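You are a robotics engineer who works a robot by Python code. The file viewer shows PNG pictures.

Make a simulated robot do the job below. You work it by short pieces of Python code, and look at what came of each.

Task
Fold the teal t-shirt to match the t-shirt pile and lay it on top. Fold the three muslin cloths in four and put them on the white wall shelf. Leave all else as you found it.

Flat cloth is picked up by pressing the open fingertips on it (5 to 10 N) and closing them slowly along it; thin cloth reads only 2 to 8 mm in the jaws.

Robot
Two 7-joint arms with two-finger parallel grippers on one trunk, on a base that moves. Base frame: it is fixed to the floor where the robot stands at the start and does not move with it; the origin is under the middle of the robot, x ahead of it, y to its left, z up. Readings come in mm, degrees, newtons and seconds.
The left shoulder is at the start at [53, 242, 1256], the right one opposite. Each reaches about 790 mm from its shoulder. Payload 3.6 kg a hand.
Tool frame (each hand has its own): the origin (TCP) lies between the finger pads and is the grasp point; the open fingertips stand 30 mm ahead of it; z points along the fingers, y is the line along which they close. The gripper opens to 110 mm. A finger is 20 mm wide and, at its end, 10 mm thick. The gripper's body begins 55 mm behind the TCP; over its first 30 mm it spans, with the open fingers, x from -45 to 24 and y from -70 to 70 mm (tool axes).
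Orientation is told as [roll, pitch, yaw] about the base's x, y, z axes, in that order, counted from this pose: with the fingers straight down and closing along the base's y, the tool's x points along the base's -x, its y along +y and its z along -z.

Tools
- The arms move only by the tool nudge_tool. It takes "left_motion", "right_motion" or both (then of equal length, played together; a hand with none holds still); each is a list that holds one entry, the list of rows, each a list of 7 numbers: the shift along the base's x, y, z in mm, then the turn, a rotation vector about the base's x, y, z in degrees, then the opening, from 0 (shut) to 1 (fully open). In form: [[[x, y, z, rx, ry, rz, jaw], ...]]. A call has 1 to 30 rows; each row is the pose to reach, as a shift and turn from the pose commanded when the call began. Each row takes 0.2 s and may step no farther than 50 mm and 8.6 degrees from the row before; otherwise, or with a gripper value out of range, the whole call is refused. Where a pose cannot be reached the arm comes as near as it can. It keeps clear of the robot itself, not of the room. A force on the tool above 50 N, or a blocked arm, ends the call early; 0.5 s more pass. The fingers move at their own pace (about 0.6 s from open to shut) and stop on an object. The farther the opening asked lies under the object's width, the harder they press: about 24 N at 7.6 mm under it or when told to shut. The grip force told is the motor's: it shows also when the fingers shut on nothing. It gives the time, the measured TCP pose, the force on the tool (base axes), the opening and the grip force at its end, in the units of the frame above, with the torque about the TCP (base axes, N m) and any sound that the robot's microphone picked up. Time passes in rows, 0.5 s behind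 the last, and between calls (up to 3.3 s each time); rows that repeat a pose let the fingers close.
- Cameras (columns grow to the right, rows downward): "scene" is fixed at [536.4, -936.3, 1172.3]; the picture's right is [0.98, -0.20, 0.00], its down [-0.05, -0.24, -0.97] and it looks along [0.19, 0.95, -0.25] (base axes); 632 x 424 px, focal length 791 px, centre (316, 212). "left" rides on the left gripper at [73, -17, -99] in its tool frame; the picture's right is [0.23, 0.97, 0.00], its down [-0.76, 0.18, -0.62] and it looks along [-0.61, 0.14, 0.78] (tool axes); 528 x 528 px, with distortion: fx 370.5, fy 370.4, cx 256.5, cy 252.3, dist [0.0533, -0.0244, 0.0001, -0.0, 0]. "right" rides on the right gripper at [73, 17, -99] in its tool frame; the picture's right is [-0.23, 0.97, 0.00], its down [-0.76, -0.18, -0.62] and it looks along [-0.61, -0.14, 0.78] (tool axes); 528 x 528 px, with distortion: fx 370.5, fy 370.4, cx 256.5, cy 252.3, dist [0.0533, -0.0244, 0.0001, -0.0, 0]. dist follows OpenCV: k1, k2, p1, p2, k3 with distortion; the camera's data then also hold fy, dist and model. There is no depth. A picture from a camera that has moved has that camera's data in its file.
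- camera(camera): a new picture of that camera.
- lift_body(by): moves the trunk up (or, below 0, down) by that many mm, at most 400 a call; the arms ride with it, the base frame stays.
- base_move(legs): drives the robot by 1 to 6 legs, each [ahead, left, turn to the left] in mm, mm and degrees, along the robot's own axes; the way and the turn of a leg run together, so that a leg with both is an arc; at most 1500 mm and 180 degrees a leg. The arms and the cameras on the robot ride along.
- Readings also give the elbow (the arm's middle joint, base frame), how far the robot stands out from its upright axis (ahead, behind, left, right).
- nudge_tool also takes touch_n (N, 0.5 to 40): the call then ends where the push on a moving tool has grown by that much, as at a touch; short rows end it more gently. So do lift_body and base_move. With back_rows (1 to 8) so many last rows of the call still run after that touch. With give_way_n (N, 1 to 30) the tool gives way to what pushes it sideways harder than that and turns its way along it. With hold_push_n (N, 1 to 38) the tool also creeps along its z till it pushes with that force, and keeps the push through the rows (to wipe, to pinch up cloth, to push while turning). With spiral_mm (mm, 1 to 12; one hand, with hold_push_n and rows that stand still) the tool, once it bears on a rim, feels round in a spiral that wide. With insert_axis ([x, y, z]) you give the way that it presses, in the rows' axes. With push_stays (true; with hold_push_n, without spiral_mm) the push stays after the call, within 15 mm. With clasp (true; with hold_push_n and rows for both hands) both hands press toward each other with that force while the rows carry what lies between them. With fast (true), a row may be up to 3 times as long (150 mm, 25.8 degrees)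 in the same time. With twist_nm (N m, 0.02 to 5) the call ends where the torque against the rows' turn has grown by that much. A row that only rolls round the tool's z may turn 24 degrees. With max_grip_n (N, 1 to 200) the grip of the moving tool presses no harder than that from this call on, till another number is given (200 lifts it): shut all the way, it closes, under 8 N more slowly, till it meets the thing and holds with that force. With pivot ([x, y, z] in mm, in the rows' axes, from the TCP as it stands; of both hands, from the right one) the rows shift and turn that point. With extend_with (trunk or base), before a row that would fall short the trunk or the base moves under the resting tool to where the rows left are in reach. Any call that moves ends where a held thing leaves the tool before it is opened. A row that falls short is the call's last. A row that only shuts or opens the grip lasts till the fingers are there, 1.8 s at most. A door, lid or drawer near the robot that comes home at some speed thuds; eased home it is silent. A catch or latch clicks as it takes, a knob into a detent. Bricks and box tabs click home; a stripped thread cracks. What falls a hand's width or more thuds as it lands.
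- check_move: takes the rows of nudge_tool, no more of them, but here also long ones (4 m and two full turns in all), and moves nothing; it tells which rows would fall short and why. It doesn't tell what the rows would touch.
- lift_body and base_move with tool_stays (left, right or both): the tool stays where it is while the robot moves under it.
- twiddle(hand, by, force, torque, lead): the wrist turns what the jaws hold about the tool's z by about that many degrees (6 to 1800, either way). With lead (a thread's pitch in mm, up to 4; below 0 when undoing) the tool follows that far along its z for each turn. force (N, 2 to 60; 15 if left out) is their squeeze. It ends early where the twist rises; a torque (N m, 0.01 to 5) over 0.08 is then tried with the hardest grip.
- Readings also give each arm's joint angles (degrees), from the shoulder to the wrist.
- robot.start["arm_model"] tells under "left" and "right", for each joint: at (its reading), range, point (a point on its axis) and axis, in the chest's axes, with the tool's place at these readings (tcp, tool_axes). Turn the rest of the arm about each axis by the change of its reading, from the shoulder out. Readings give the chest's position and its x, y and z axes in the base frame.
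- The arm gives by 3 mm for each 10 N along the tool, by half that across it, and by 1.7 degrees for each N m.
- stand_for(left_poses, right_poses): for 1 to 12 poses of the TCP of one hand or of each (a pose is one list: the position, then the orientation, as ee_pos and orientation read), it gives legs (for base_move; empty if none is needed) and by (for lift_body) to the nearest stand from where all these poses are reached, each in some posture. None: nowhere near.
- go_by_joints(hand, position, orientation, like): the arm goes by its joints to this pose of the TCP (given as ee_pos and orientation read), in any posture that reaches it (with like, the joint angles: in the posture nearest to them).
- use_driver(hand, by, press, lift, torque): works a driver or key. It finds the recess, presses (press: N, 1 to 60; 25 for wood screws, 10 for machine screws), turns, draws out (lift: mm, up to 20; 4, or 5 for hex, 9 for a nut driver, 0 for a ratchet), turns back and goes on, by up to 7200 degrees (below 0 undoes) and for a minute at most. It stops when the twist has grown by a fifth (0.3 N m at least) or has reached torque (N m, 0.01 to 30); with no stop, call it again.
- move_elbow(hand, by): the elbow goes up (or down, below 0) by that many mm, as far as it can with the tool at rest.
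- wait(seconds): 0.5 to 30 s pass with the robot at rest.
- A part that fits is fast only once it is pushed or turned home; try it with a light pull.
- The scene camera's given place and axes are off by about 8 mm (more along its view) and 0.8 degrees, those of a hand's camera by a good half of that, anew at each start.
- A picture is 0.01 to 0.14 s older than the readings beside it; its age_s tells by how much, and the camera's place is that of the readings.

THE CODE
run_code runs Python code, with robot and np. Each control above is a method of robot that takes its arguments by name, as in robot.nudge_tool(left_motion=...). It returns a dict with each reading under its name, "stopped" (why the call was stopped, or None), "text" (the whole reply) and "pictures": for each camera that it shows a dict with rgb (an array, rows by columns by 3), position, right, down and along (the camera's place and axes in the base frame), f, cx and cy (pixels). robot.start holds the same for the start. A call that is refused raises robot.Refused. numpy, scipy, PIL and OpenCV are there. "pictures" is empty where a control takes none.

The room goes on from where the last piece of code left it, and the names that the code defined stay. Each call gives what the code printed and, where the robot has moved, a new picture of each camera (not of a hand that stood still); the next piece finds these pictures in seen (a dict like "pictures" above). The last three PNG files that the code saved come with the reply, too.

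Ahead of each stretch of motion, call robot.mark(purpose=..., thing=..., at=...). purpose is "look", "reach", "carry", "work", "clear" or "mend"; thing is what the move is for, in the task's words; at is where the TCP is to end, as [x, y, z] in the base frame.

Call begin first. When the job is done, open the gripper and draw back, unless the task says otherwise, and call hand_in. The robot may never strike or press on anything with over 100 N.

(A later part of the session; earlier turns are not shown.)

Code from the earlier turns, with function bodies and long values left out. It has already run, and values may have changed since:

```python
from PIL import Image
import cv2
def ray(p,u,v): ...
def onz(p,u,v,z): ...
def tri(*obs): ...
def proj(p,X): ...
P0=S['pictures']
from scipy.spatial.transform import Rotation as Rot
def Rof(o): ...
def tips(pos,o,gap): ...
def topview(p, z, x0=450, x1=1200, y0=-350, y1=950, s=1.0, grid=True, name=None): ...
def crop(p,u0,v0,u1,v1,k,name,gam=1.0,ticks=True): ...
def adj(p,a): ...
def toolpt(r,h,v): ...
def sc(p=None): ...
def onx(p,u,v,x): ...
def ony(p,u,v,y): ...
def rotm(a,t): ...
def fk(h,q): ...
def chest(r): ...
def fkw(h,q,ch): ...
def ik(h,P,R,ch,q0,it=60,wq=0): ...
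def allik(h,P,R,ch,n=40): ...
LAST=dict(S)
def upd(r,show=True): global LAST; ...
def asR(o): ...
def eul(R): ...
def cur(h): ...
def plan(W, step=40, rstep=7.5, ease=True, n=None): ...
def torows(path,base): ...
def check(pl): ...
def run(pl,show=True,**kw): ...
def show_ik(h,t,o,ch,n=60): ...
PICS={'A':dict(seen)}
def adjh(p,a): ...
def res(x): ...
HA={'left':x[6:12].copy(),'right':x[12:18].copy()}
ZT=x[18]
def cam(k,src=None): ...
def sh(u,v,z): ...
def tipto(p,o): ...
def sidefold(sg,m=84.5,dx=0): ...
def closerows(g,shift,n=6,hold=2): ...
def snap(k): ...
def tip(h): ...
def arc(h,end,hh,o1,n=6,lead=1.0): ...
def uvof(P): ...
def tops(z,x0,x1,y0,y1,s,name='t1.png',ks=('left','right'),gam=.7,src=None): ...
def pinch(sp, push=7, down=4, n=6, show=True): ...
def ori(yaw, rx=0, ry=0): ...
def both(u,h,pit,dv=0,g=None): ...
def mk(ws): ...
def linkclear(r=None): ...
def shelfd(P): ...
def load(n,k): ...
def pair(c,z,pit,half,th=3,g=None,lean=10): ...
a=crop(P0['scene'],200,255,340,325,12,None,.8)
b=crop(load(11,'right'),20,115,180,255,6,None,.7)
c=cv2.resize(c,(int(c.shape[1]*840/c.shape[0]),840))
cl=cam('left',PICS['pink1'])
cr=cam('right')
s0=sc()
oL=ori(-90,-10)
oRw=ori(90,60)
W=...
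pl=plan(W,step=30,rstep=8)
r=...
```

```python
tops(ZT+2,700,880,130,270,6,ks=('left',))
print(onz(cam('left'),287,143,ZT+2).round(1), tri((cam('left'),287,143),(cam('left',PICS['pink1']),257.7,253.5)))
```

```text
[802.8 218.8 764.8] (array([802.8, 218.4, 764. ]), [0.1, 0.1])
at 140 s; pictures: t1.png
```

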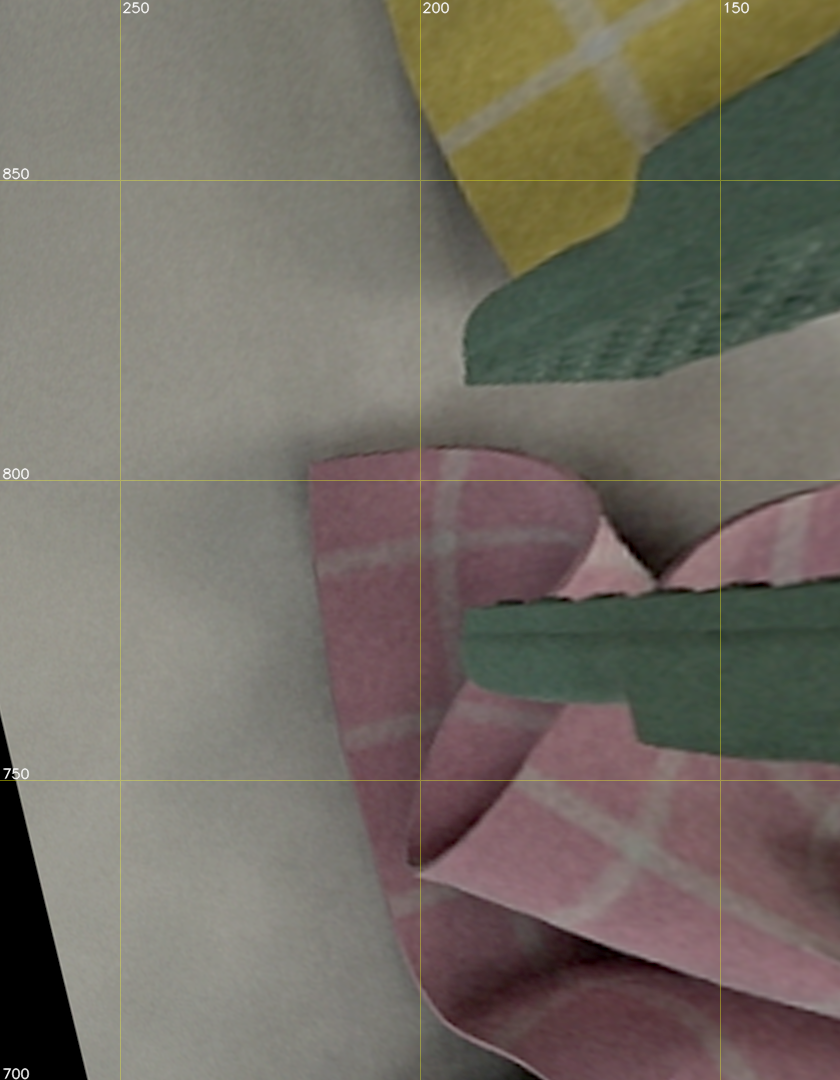

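```python
o_=ori(-90)
pl=plan({'left':[(tipto([792,209,ZT+22],o_),o_,29),(tipto([792,208,ZT+8],o_),o_,29)]},step=16,rstep=5)
if check(pl):
    r=run(pl,show=False)
    if not r['stopped']: r=pinch({'left':([-11,0],[0,0])},down=4,push=6)
```

```text
5 rows: every row is in reach
press {'left': ([791.9, 207.2, 793.7], [0.9, 0.0, 6.5])}
t 149.2 stopped: None | base [146.5, 217.6, 0.3] chest [249.8, 218.5, 1056.4]
  left [781.8, 207.7, 793.4] [0.4, -0.2, -90.0] F [0.7, 0.2, 6.0] gap 4.5 4.3 elb [570.0, 406.9, 989.1] q [94.0, -5.0, -77.0, 46.0, 106.0, -110.0, -6.0]
  right [629.2, -10.5, 920.7] [0.1, -60.0, 89.8] F [-2.0, -0.1, 0.5] gap 46.0 0.0 elb [379.9, -281.8, 912.9] q [46.0, 58.0, -17.0, 110.0, 146.0, -95.0, -26.0]
  >> ["left joints allow a turn about the tool's z of: [160.0, -180.0]"]
at 149 s; pictures: scene, left
```

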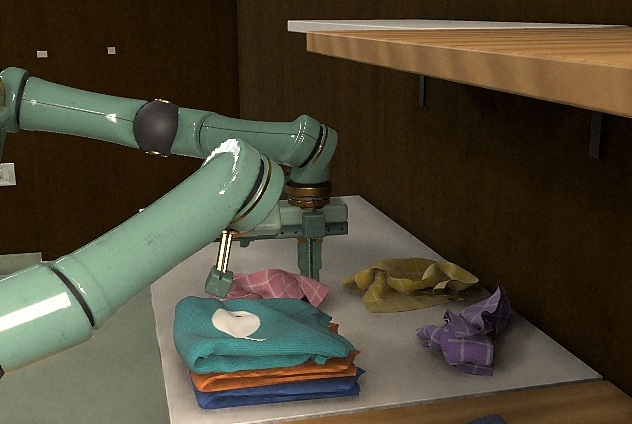

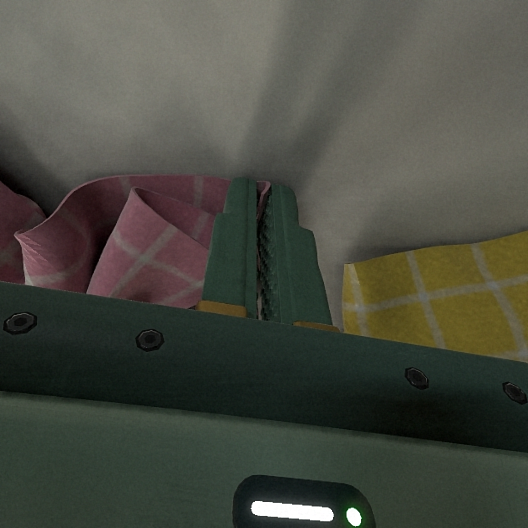

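```python
robot.mark(purpose='work',thing='pink muslin cloth, open it out',at=[655,300,1200])
ws=[([778,210,ZT+30],ori(-90)),([740,235,855],ori(-90,-3,-14)),([690,275,985],ori(-90,-5,-24)),([670,300,1175],ori(-90,-5,-26))]
pl=plan({'left':[(tipto(p,o_),o_,0) for p,o_ in ws]},step=35)
if check(pl): r=run(pl)
r=upd(robot.wait(seconds=1.0),False)
def snaps(*ks): return {k:snap(k) for k in ks}
PK=snaps('scene','left','right')
Image.fromarray(np.hstack([cv2.resize(PK[k]['rgb'],None,fx=1.8,fy=1.8,interpolation=cv2.INTER_CUBIC) for k in('left','right')])).save('c1.png')
```

```text
15 rows: every row is in reach
t 152.8 stopped: None | base [146.5, 217.6, 0.3] chest [251.1, 218.6, 1055.5]
  left [657.0, 302.7, 1199.5] [25.9, -4.3, -92.2] F [0.0, -0.3, -0.2] gap 1.8 24.1 elb [505.9, 561.0, 1227.1] q [142.0, 24.0, -74.0, 90.0, 149.0, -132.0, 28.0]
  right [629.7, -10.5, 920.4] [0.2, -60.0, 89.7] F [-2.2, -0.2, 0.5] gap 46.0 0.0 elb [381.2, -282.0, 913.1] q [46.0, 58.0, -17.0, 110.0, 147.0, -95.0, -26.0]
  >> ["left joints allow a turn about the tool's z of: [220.0, -170.0]"]
at 154 s; pictures: scene, left, c1.png
```

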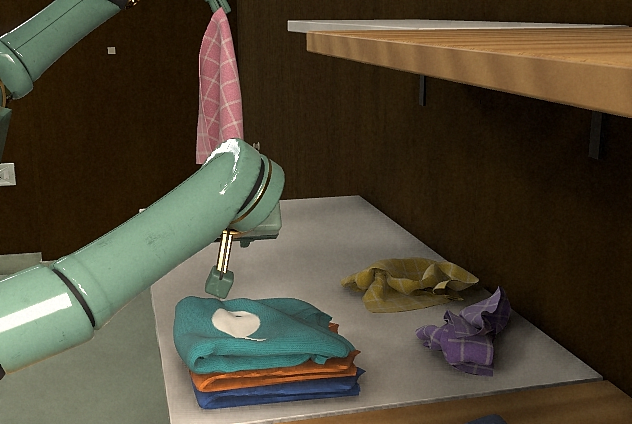

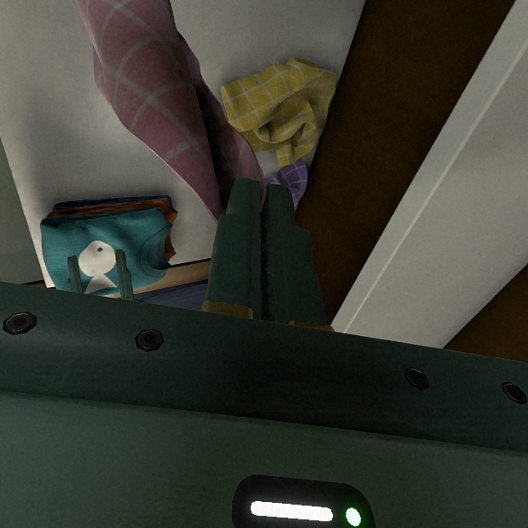

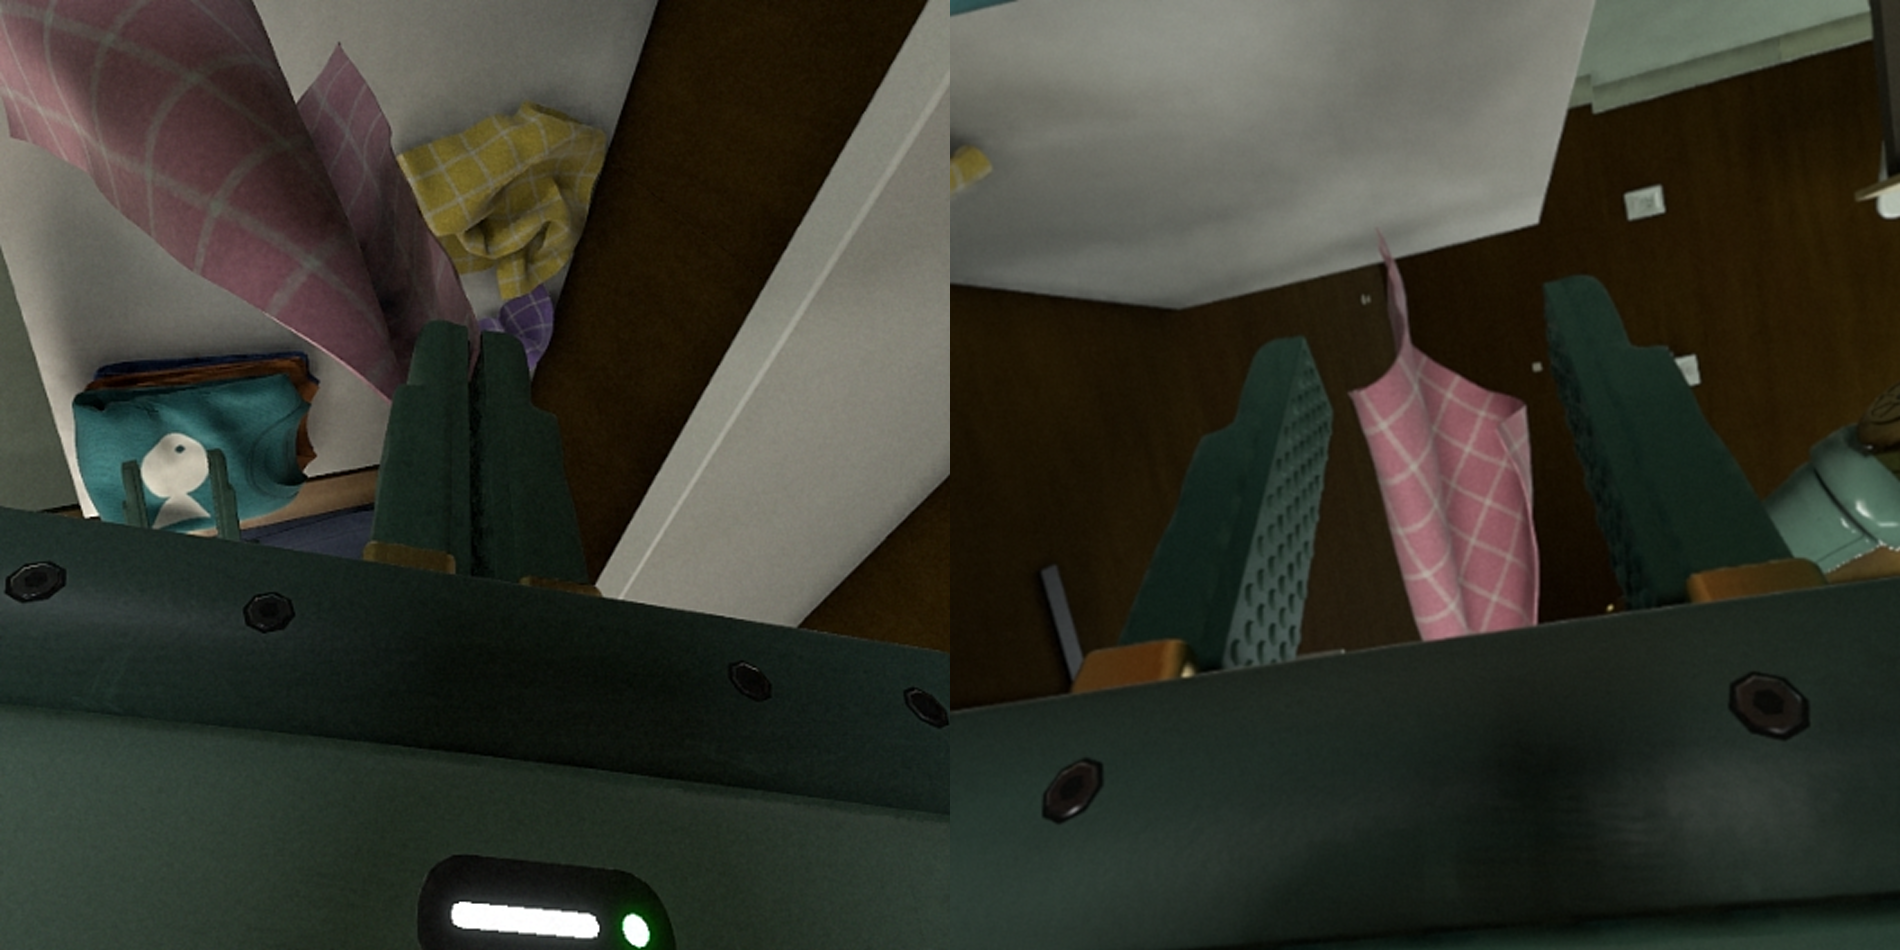

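```python
PK=snaps('scene','left','right')
def show3(PK,name='c1.png',k=1.8,gam=.7):
    im=np.hstack([crop(PK[h],0,0,528,380,k,None,gam) for h in('left','right')]);Image.fromarray(im).save(name)
show3(PK)
crop(PK['scene'],170,0,290,180,6,'c2.png',.8)
crop(PK['right'],200,110,360,360,5,'c3.png',.8);print(LAST['time_s'])
```

```text
153.9
at 158 s; pictures: c1.png, c2.png, c3.png
```

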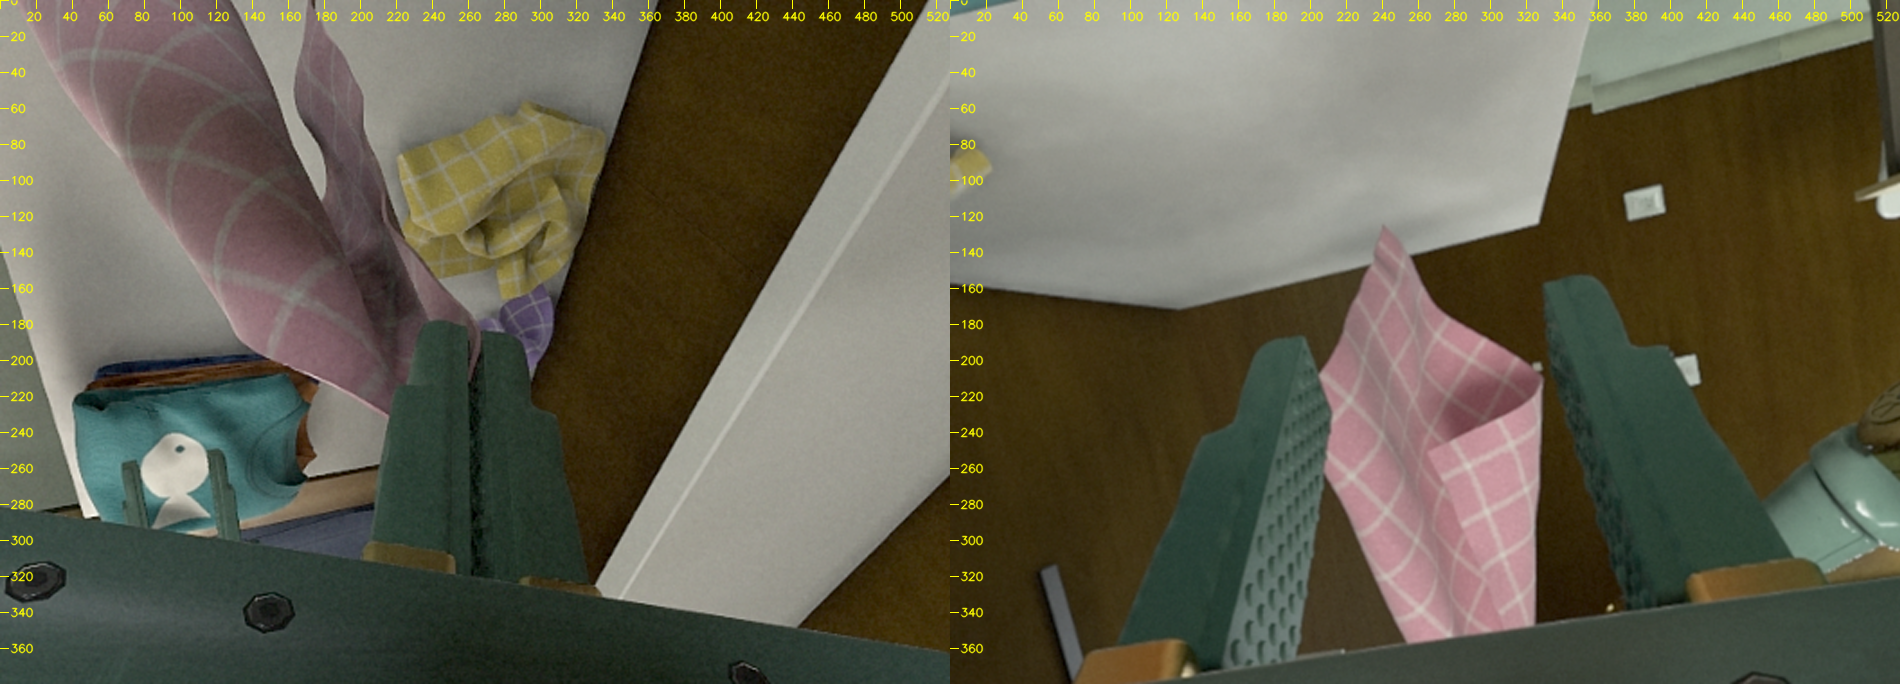

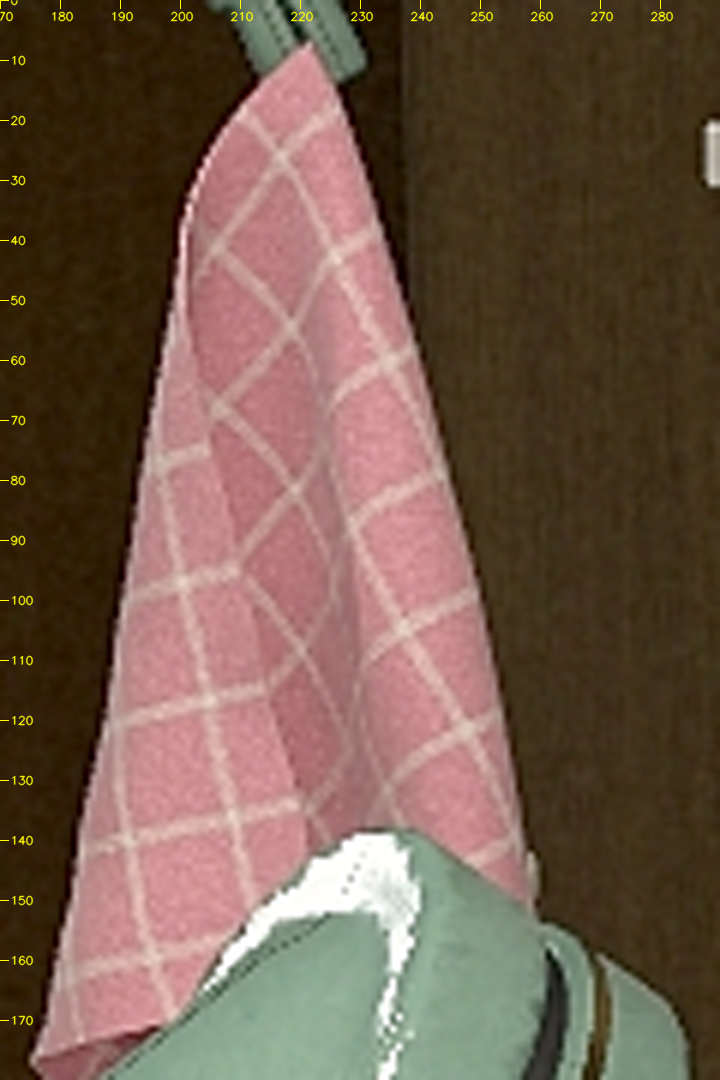

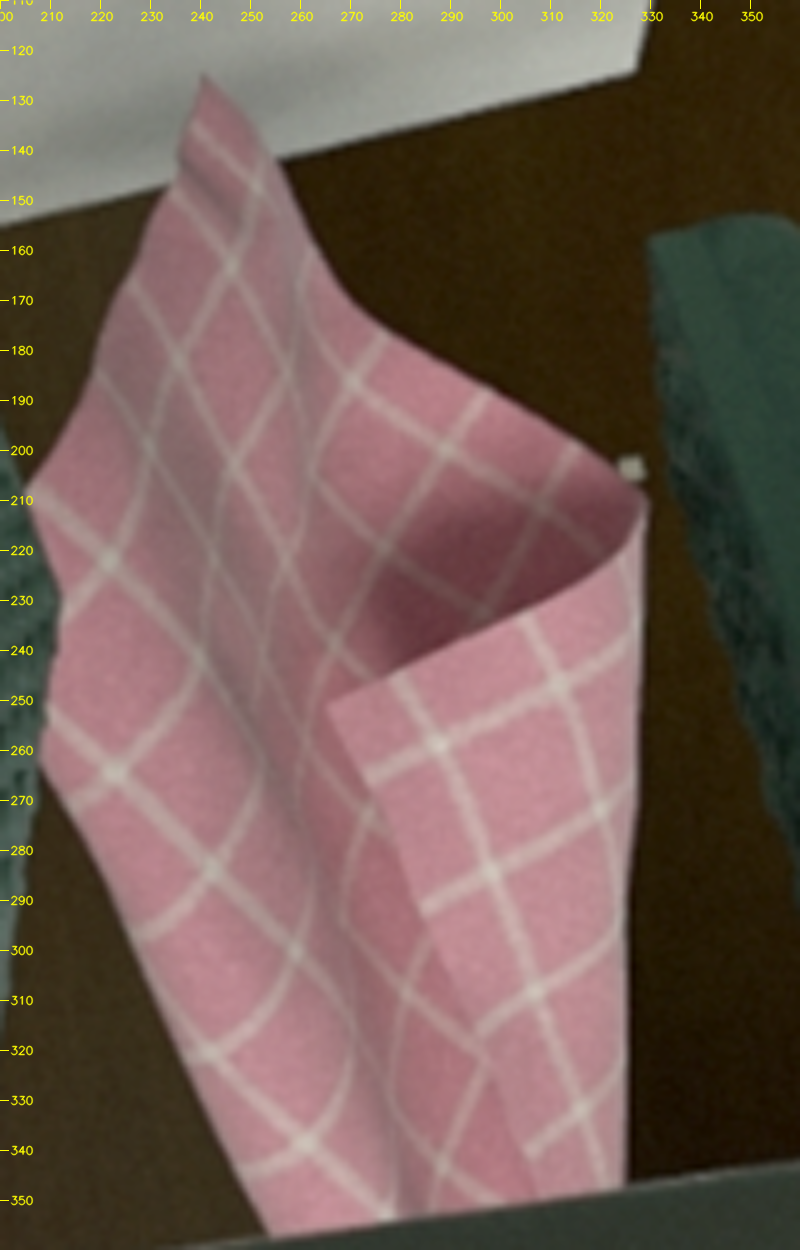

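```python
ims=[]
for i in range(3):
    rr=robot.camera(camera='right');print(rr.get('time_s'));ims.append(crop(rr['pictures']['right'],190,100,370,360,3.4,None,.8))
    if i<2: upd(robot.wait(seconds=0.7),False)
Image.fromarray(np.hstack(ims)).save('c1.png')
```

```text
None
None
None
at 164 s; pictures: scene, c1.png
```

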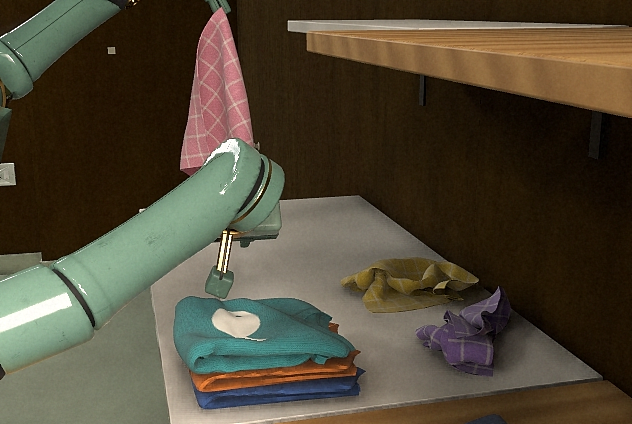

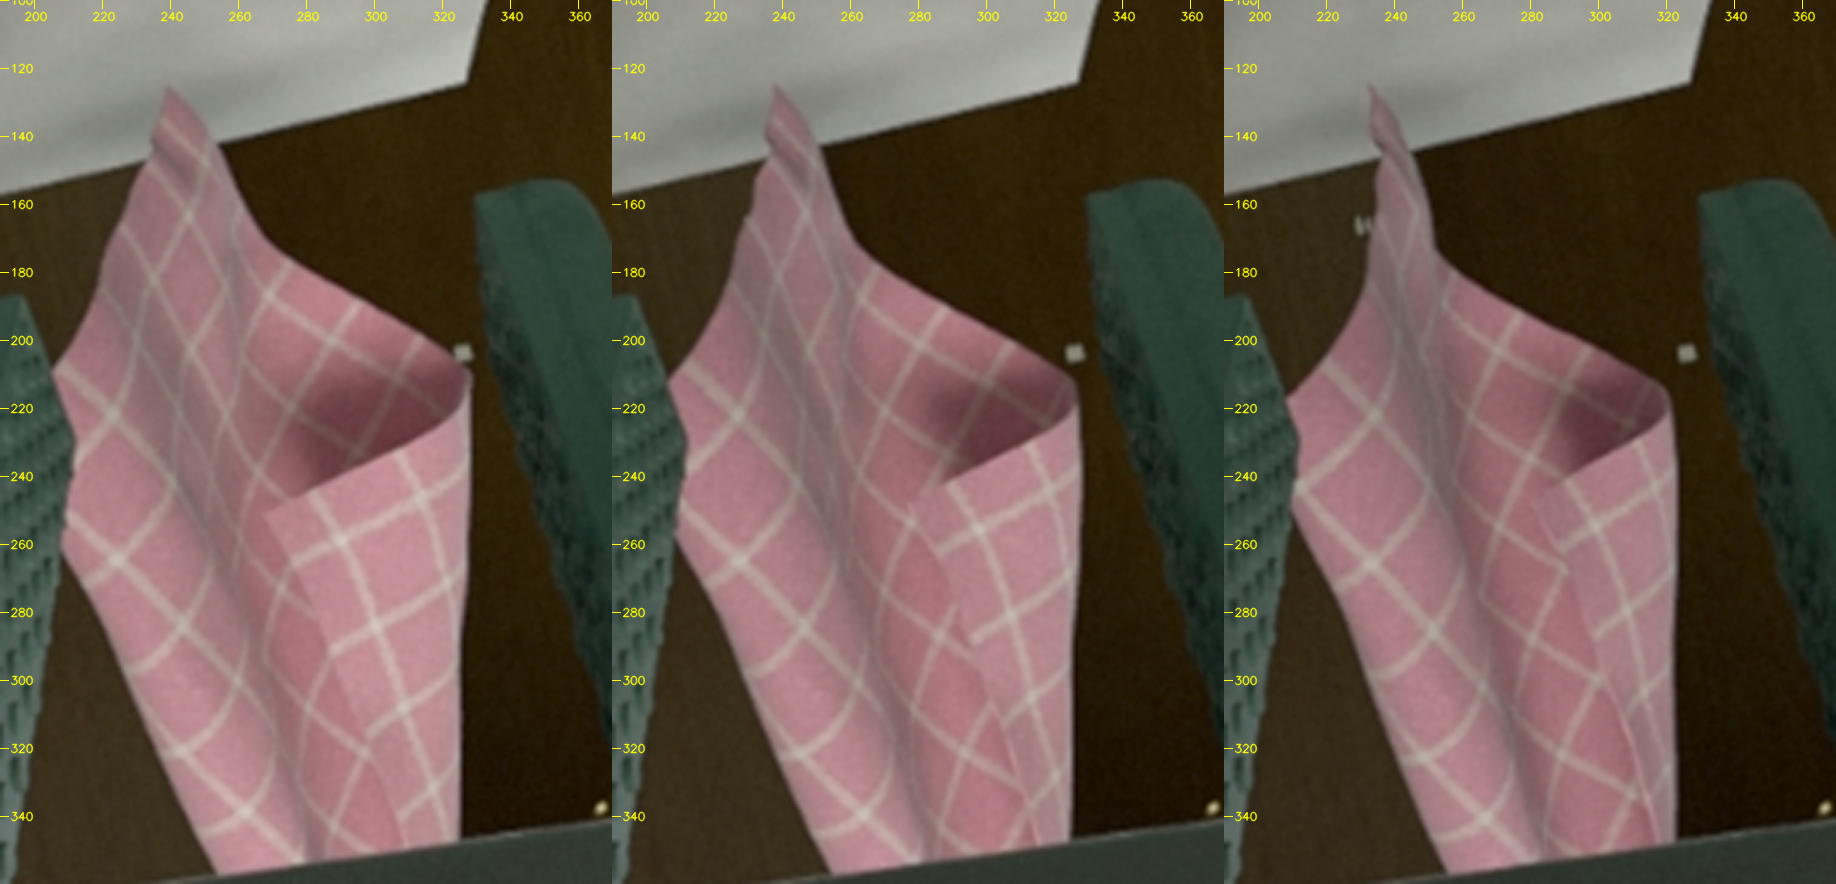

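```python
s_,cr=PK['scene'],PK['right']
for n,a,b in[('edge3',(220,134),(284.5,292)),('edge4',(214.5,115),(295,316)),('cross3',(209,136),(298,284.5)),('fold',(175.5,177),(329,211))]: print(n,tri((s_,*a),(cr,*b)))
for y in(255,265,275):print(ony(cr,265.5,251.5,y).round())
print('bottom',ony(cr,241,125,305).round(),'tip',tip('left').round())
```

```text
edge3 (array([ 652.2,  241.8, 1001.3]), [1.3, 1.3])
edge4 (array([ 645.9,  246.6, 1029.2]), [0.8, 0.8])
cross3 (array([637.1, 249.4, 997.6]), [0.5, 0.5])
fold (array([589.5, 285.9, 931. ]), [2.9, 2.9])
[664. 255. 959.]
[665. 265. 961.]
[666. 275. 962.]
bottom [671. 305. 822.] tip [ 670.  300. 1173.]
at 164 s; pictures: none, as the robot has not moved
```

```python
def rz(a): return Rot.from_euler('z',a,degrees=True).as_matrix()
Rl=ori(-90,-5,-26)
robot.mark(purpose='reach',thing='pink muslin cloth, second corner',at=[640,270,888])
W={'left':[(tipto([685,300,1160],rz(-25)@Rl),rz(-25)@Rl,0),(tipto([697,300,1140],rz(-47)@Rl),rz(-47)@Rl,0),(tipto([700,300,1088],rz(-50)@Rl),rz(-50)@Rl,0)],
   'right':[(tipto([633,70,905],oRw),oRw,50),(tipto([638,125,902],oRw),oRw,50),(tipto([640,170,898],oRw),oRw,50)]}
pl=plan(W,step=16,rstep=4,n=18)
if check(pl): r=run(pl)
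```

```text
18 rows: every row is in reach
t 167.9 stopped: None | base [146.5, 217.6, 0.3] chest [250.4, 218.9, 1056.4]
  left [693.2, 311.6, 1114.3] [26.2, -4.6, -141.9] F [0.1, -0.6, 0.3] gap 1.8 24.1 elb [557.0, 575.0, 1087.1] q [110.0, 25.0, -48.0, 93.0, 143.0, -135.0, -21.0]
  right [639.8, 144.7, 912.7] [-0.3, -59.9, 90.3] F [-1.9, -0.2, 0.5] gap 49.0 0.1 elb [457.0, -196.9, 870.0] q [57.0, 37.0, -33.0, 115.0, 121.0, -86.0, -10.0]
  >> ["left joints allow a turn about the tool's z of: [170.0, -240.0]", "right joints allow a turn about the tool's z of: [230.0, -200.0]"]
at 168 s; pictures: scene, right, left
```

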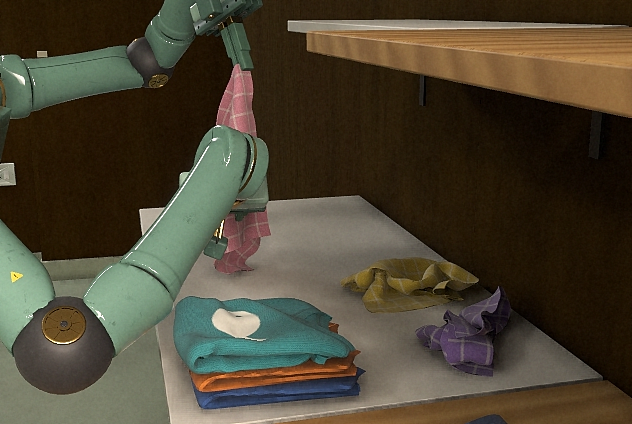

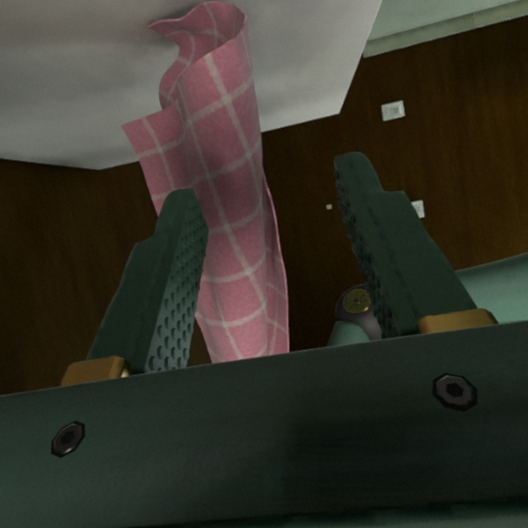

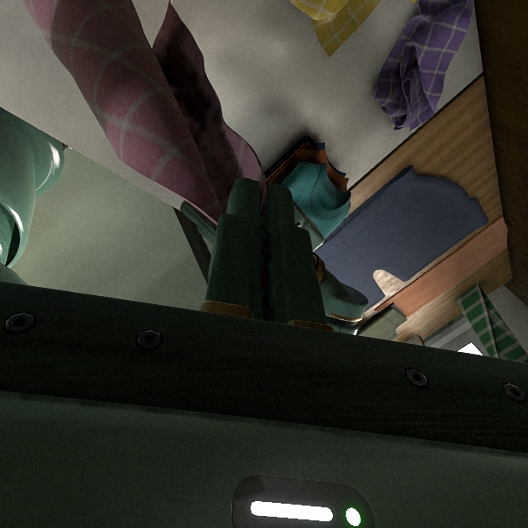

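```python
PK=snaps('scene','left','right')
show3(PK)
crop(PK['scene'],190,50,300,290,5,'c2.png',.8)
crop(PK['right'],100,0,320,370,3.5,'c3.png',.7);
```

```text
at 169 s; pictures: c1.png, c2.png, c3.png
```

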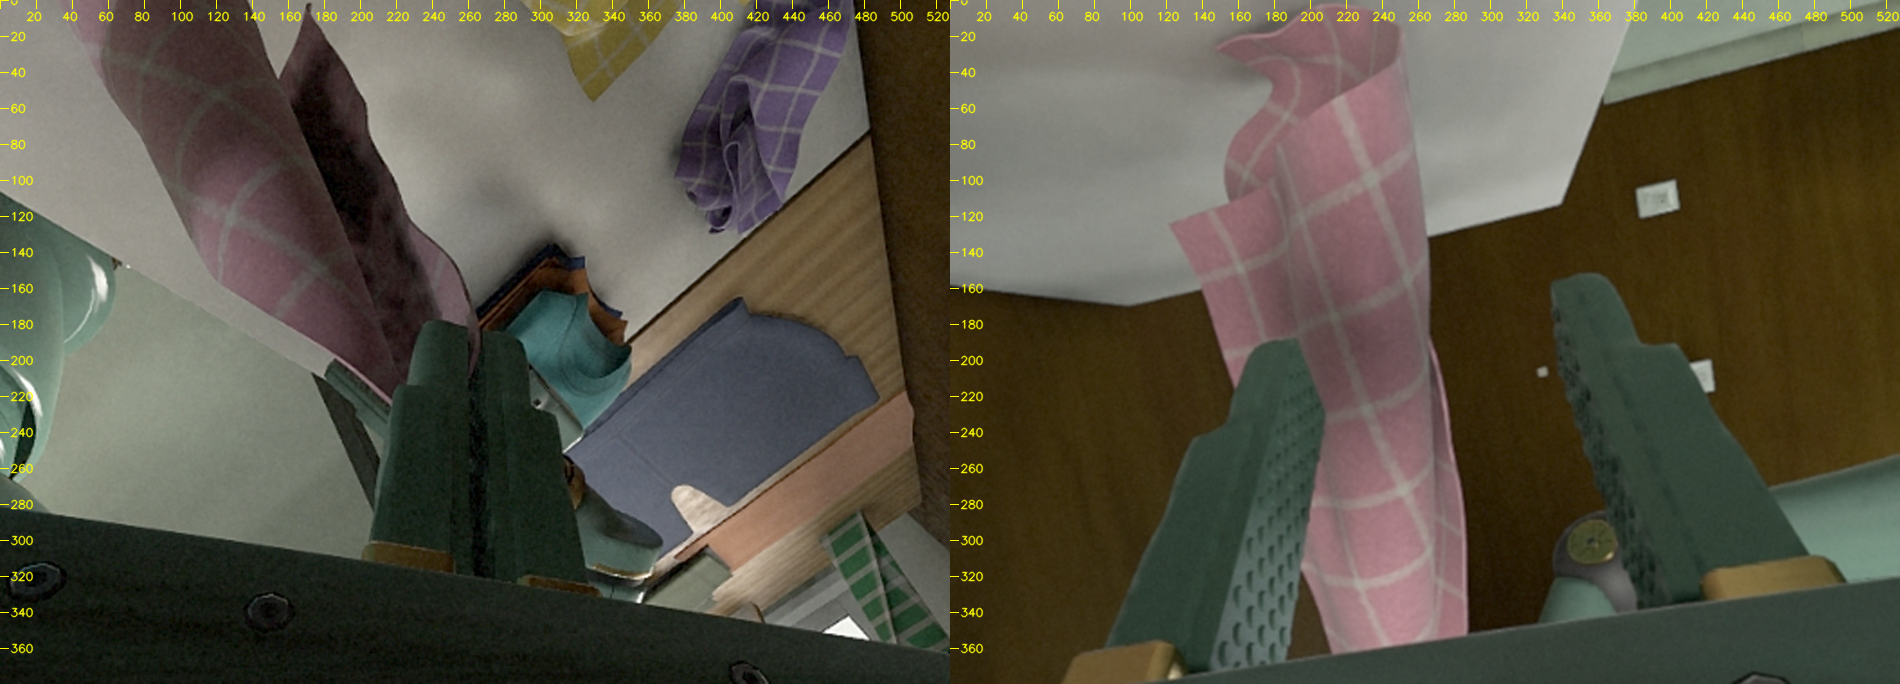

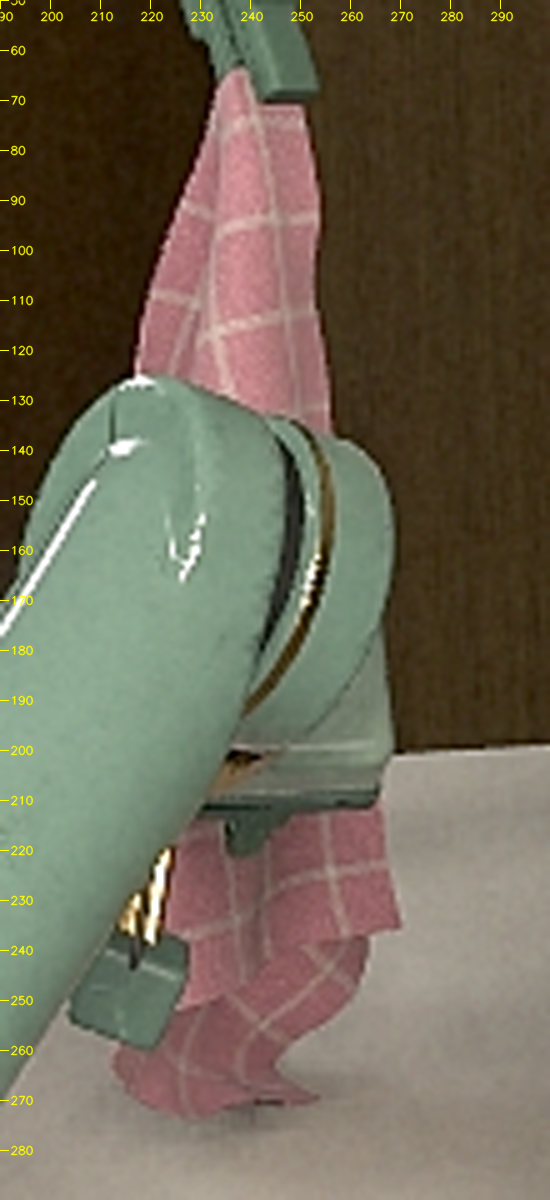

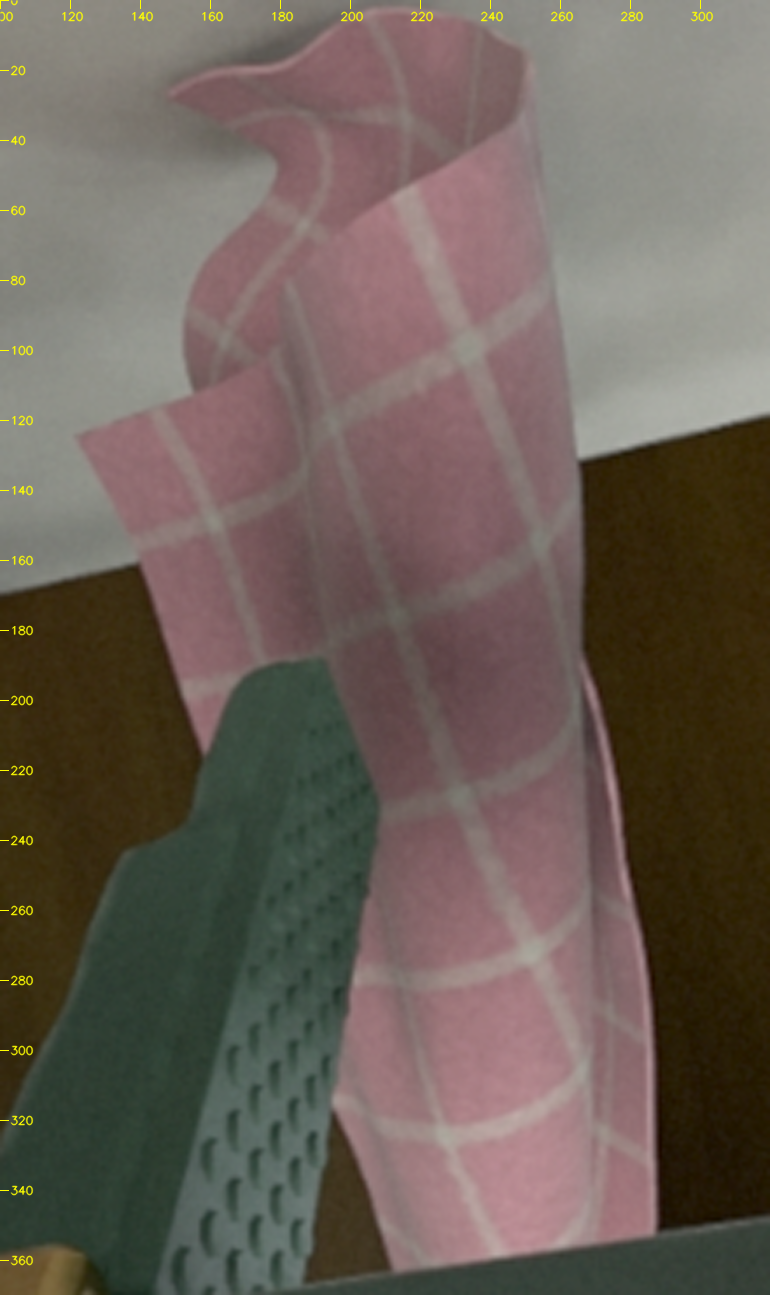

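```python
s_,cr,cl=PK['scene'],PK['right'],PK['left']
print('D',tri((s_,270,235.5),(cr,121.3,124)),tri((s_,270,235.5),(cr,121.3,124),(cl,171.5,1)))
print('Dcross',tri((s_,256.5,224),(cr,161,149)))
print('fold cross',tri((s_,236.7,233.5),(cr,233,100)))
print('bottom tip',tri((s_,254,269.5),(cr,147.5,27.5)))
print('AB edge',tri((s_,220,109),(cr,285,332)),tri((s_,218,124),(cr,284.5,298)))
```

```text
D (array([729.1, 263.4, 835.2]), [2.2, 2.2]) (array([732. , 275.1, 831.9]), [2.5, 3.1, 1.1])
Dcross (array([707. , 260.3, 855.6]), [1.8, 1.8])
fold cross (array([717.2, 666.3, 728.9]), [6.4, 6.4])
bottom tip (array([709.6, 301.5, 767.9]), [3.3, 3.3])
AB edge (array([ 664.8,  365.4, 1023.4]), [1.7, 1.7]) (array([661.9, 384. , 996.3]), [2.3, 2.3])
at 169 s; pictures: none, as the robot has not moved
```

```python
robot.mark(purpose='work',thing='pink muslin cloth, lay it out to get a second corner',at=[690,590,860])
Rl=rz(-50)@ori(-90,-5,-26)
ws=[([699,335,1050],Rl),([696,420,975],ori(-145,-18,-12)),([692,510,895],ori(-185,-20,-4)),([690,575,835],ori(-235,-20,0))]
oR=ori(90,10)
W={'left':[(tipto(p,o_),o_,0) for p,o_ in ws],'right':[(tipto([650,140,900],ori(90,52)),ori(90,52),45),(tipto([680,130,895],ori(90,35)),ori(90,35),40),(tipto([705,125,880],ori(90,18)),ori(90,18),35),(tipto([715,120,868],oR),oR,32)]}
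pl=plan(W,step=26,rstep=7.5)
if check(pl):
    r=run(pl)
    if not r['stopped']:
        robot.mark(purpose='reach',thing='pink muslin cloth, second corner',at=[715,325,895])
        r=upd(robot.base_move(legs=[[0,210,0]],tool_stays='left'))
print(linkclear())
```

```text
20 rows: every row is in reach
t 173.5 stopped: None | base [146.5, 217.6, 0.3] chest [250.6, 219.0, 1056.0]
  left [690.3, 585.0, 863.3] [11.4, 16.1, 126.5] F [0.3, -0.9, 0.7] gap 1.8 24.3 elb [430.9, 693.0, 919.0] q [61.0, 50.0, -20.0, 91.0, 138.0, -146.0, -153.0]
  right [715.4, 114.3, 897.4] [0.3, -10.4, 89.9] F [-1.0, -0.3, 0.0] gap 34.0 0.1 elb [554.1, -146.0, 1001.1] q [94.0, 28.0, -66.0, 92.0, 127.0, -123.0, 14.0]
  >> ["left joints allow a turn about the tool's z of: [30.0, -360.0]", "right joints allow a turn about the tool's z of: [210.0, -210.0]"]
t 178.3 stopped: None | base [142.5, 428.3, 0.7] chest [249.4, 431.4, 1055.6]
  left [690.0, 588.4, 863.8] [11.6, 16.4, 126.5] F [-0.1, -0.8, 0.5] gap 1.8 24.0 elb [499.0, 815.1, 895.9] q [69.0, 30.0, -36.0, 102.0, 126.0, -139.0, -130.0]
  right [714.1, 327.4, 897.5] [0.3, -10.4, 90.0] F [-0.9, -0.2, 0.4] gap 34.0 0.1 elb [553.9, 67.1, 1000.8] q [95.0, 28.0, -66.0, 92.0, 127.0, -123.0, 14.0]
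{'left': 213, 'right': 47}
at 178 s; pictures: scene, right, left
```

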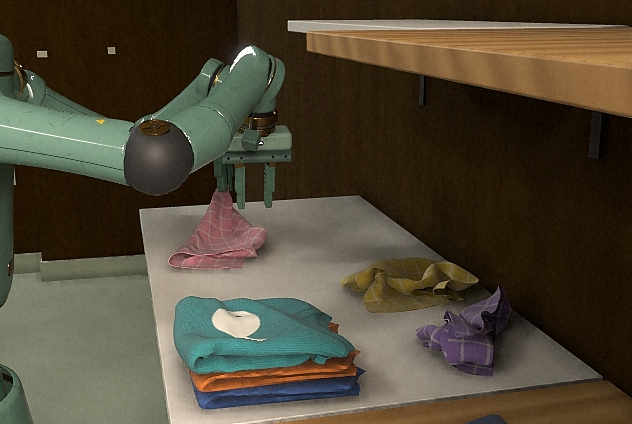

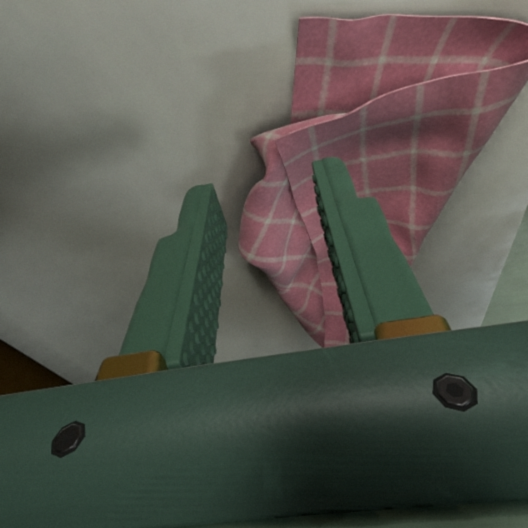

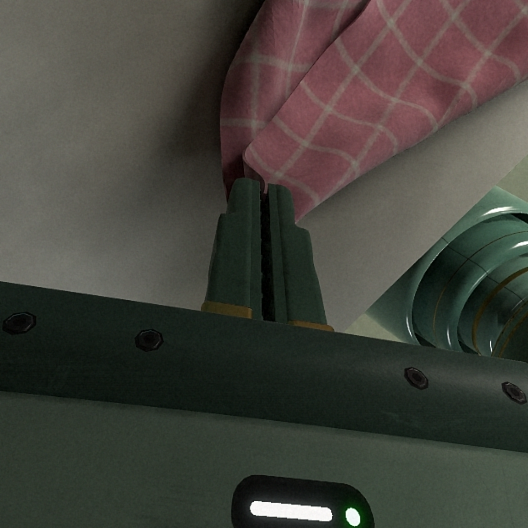

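```python
crop(seen['right'],220,0,528,360,4,'c1.png',.8)
crop(seen['scene'],155,175,285,285,10,'c2.png',.8)
tops(ZT+10,540,800,280,600,3.2,ks=('right',))
```

```text
at 178 s; pictures: c1.png, c2.png, t1.png
```

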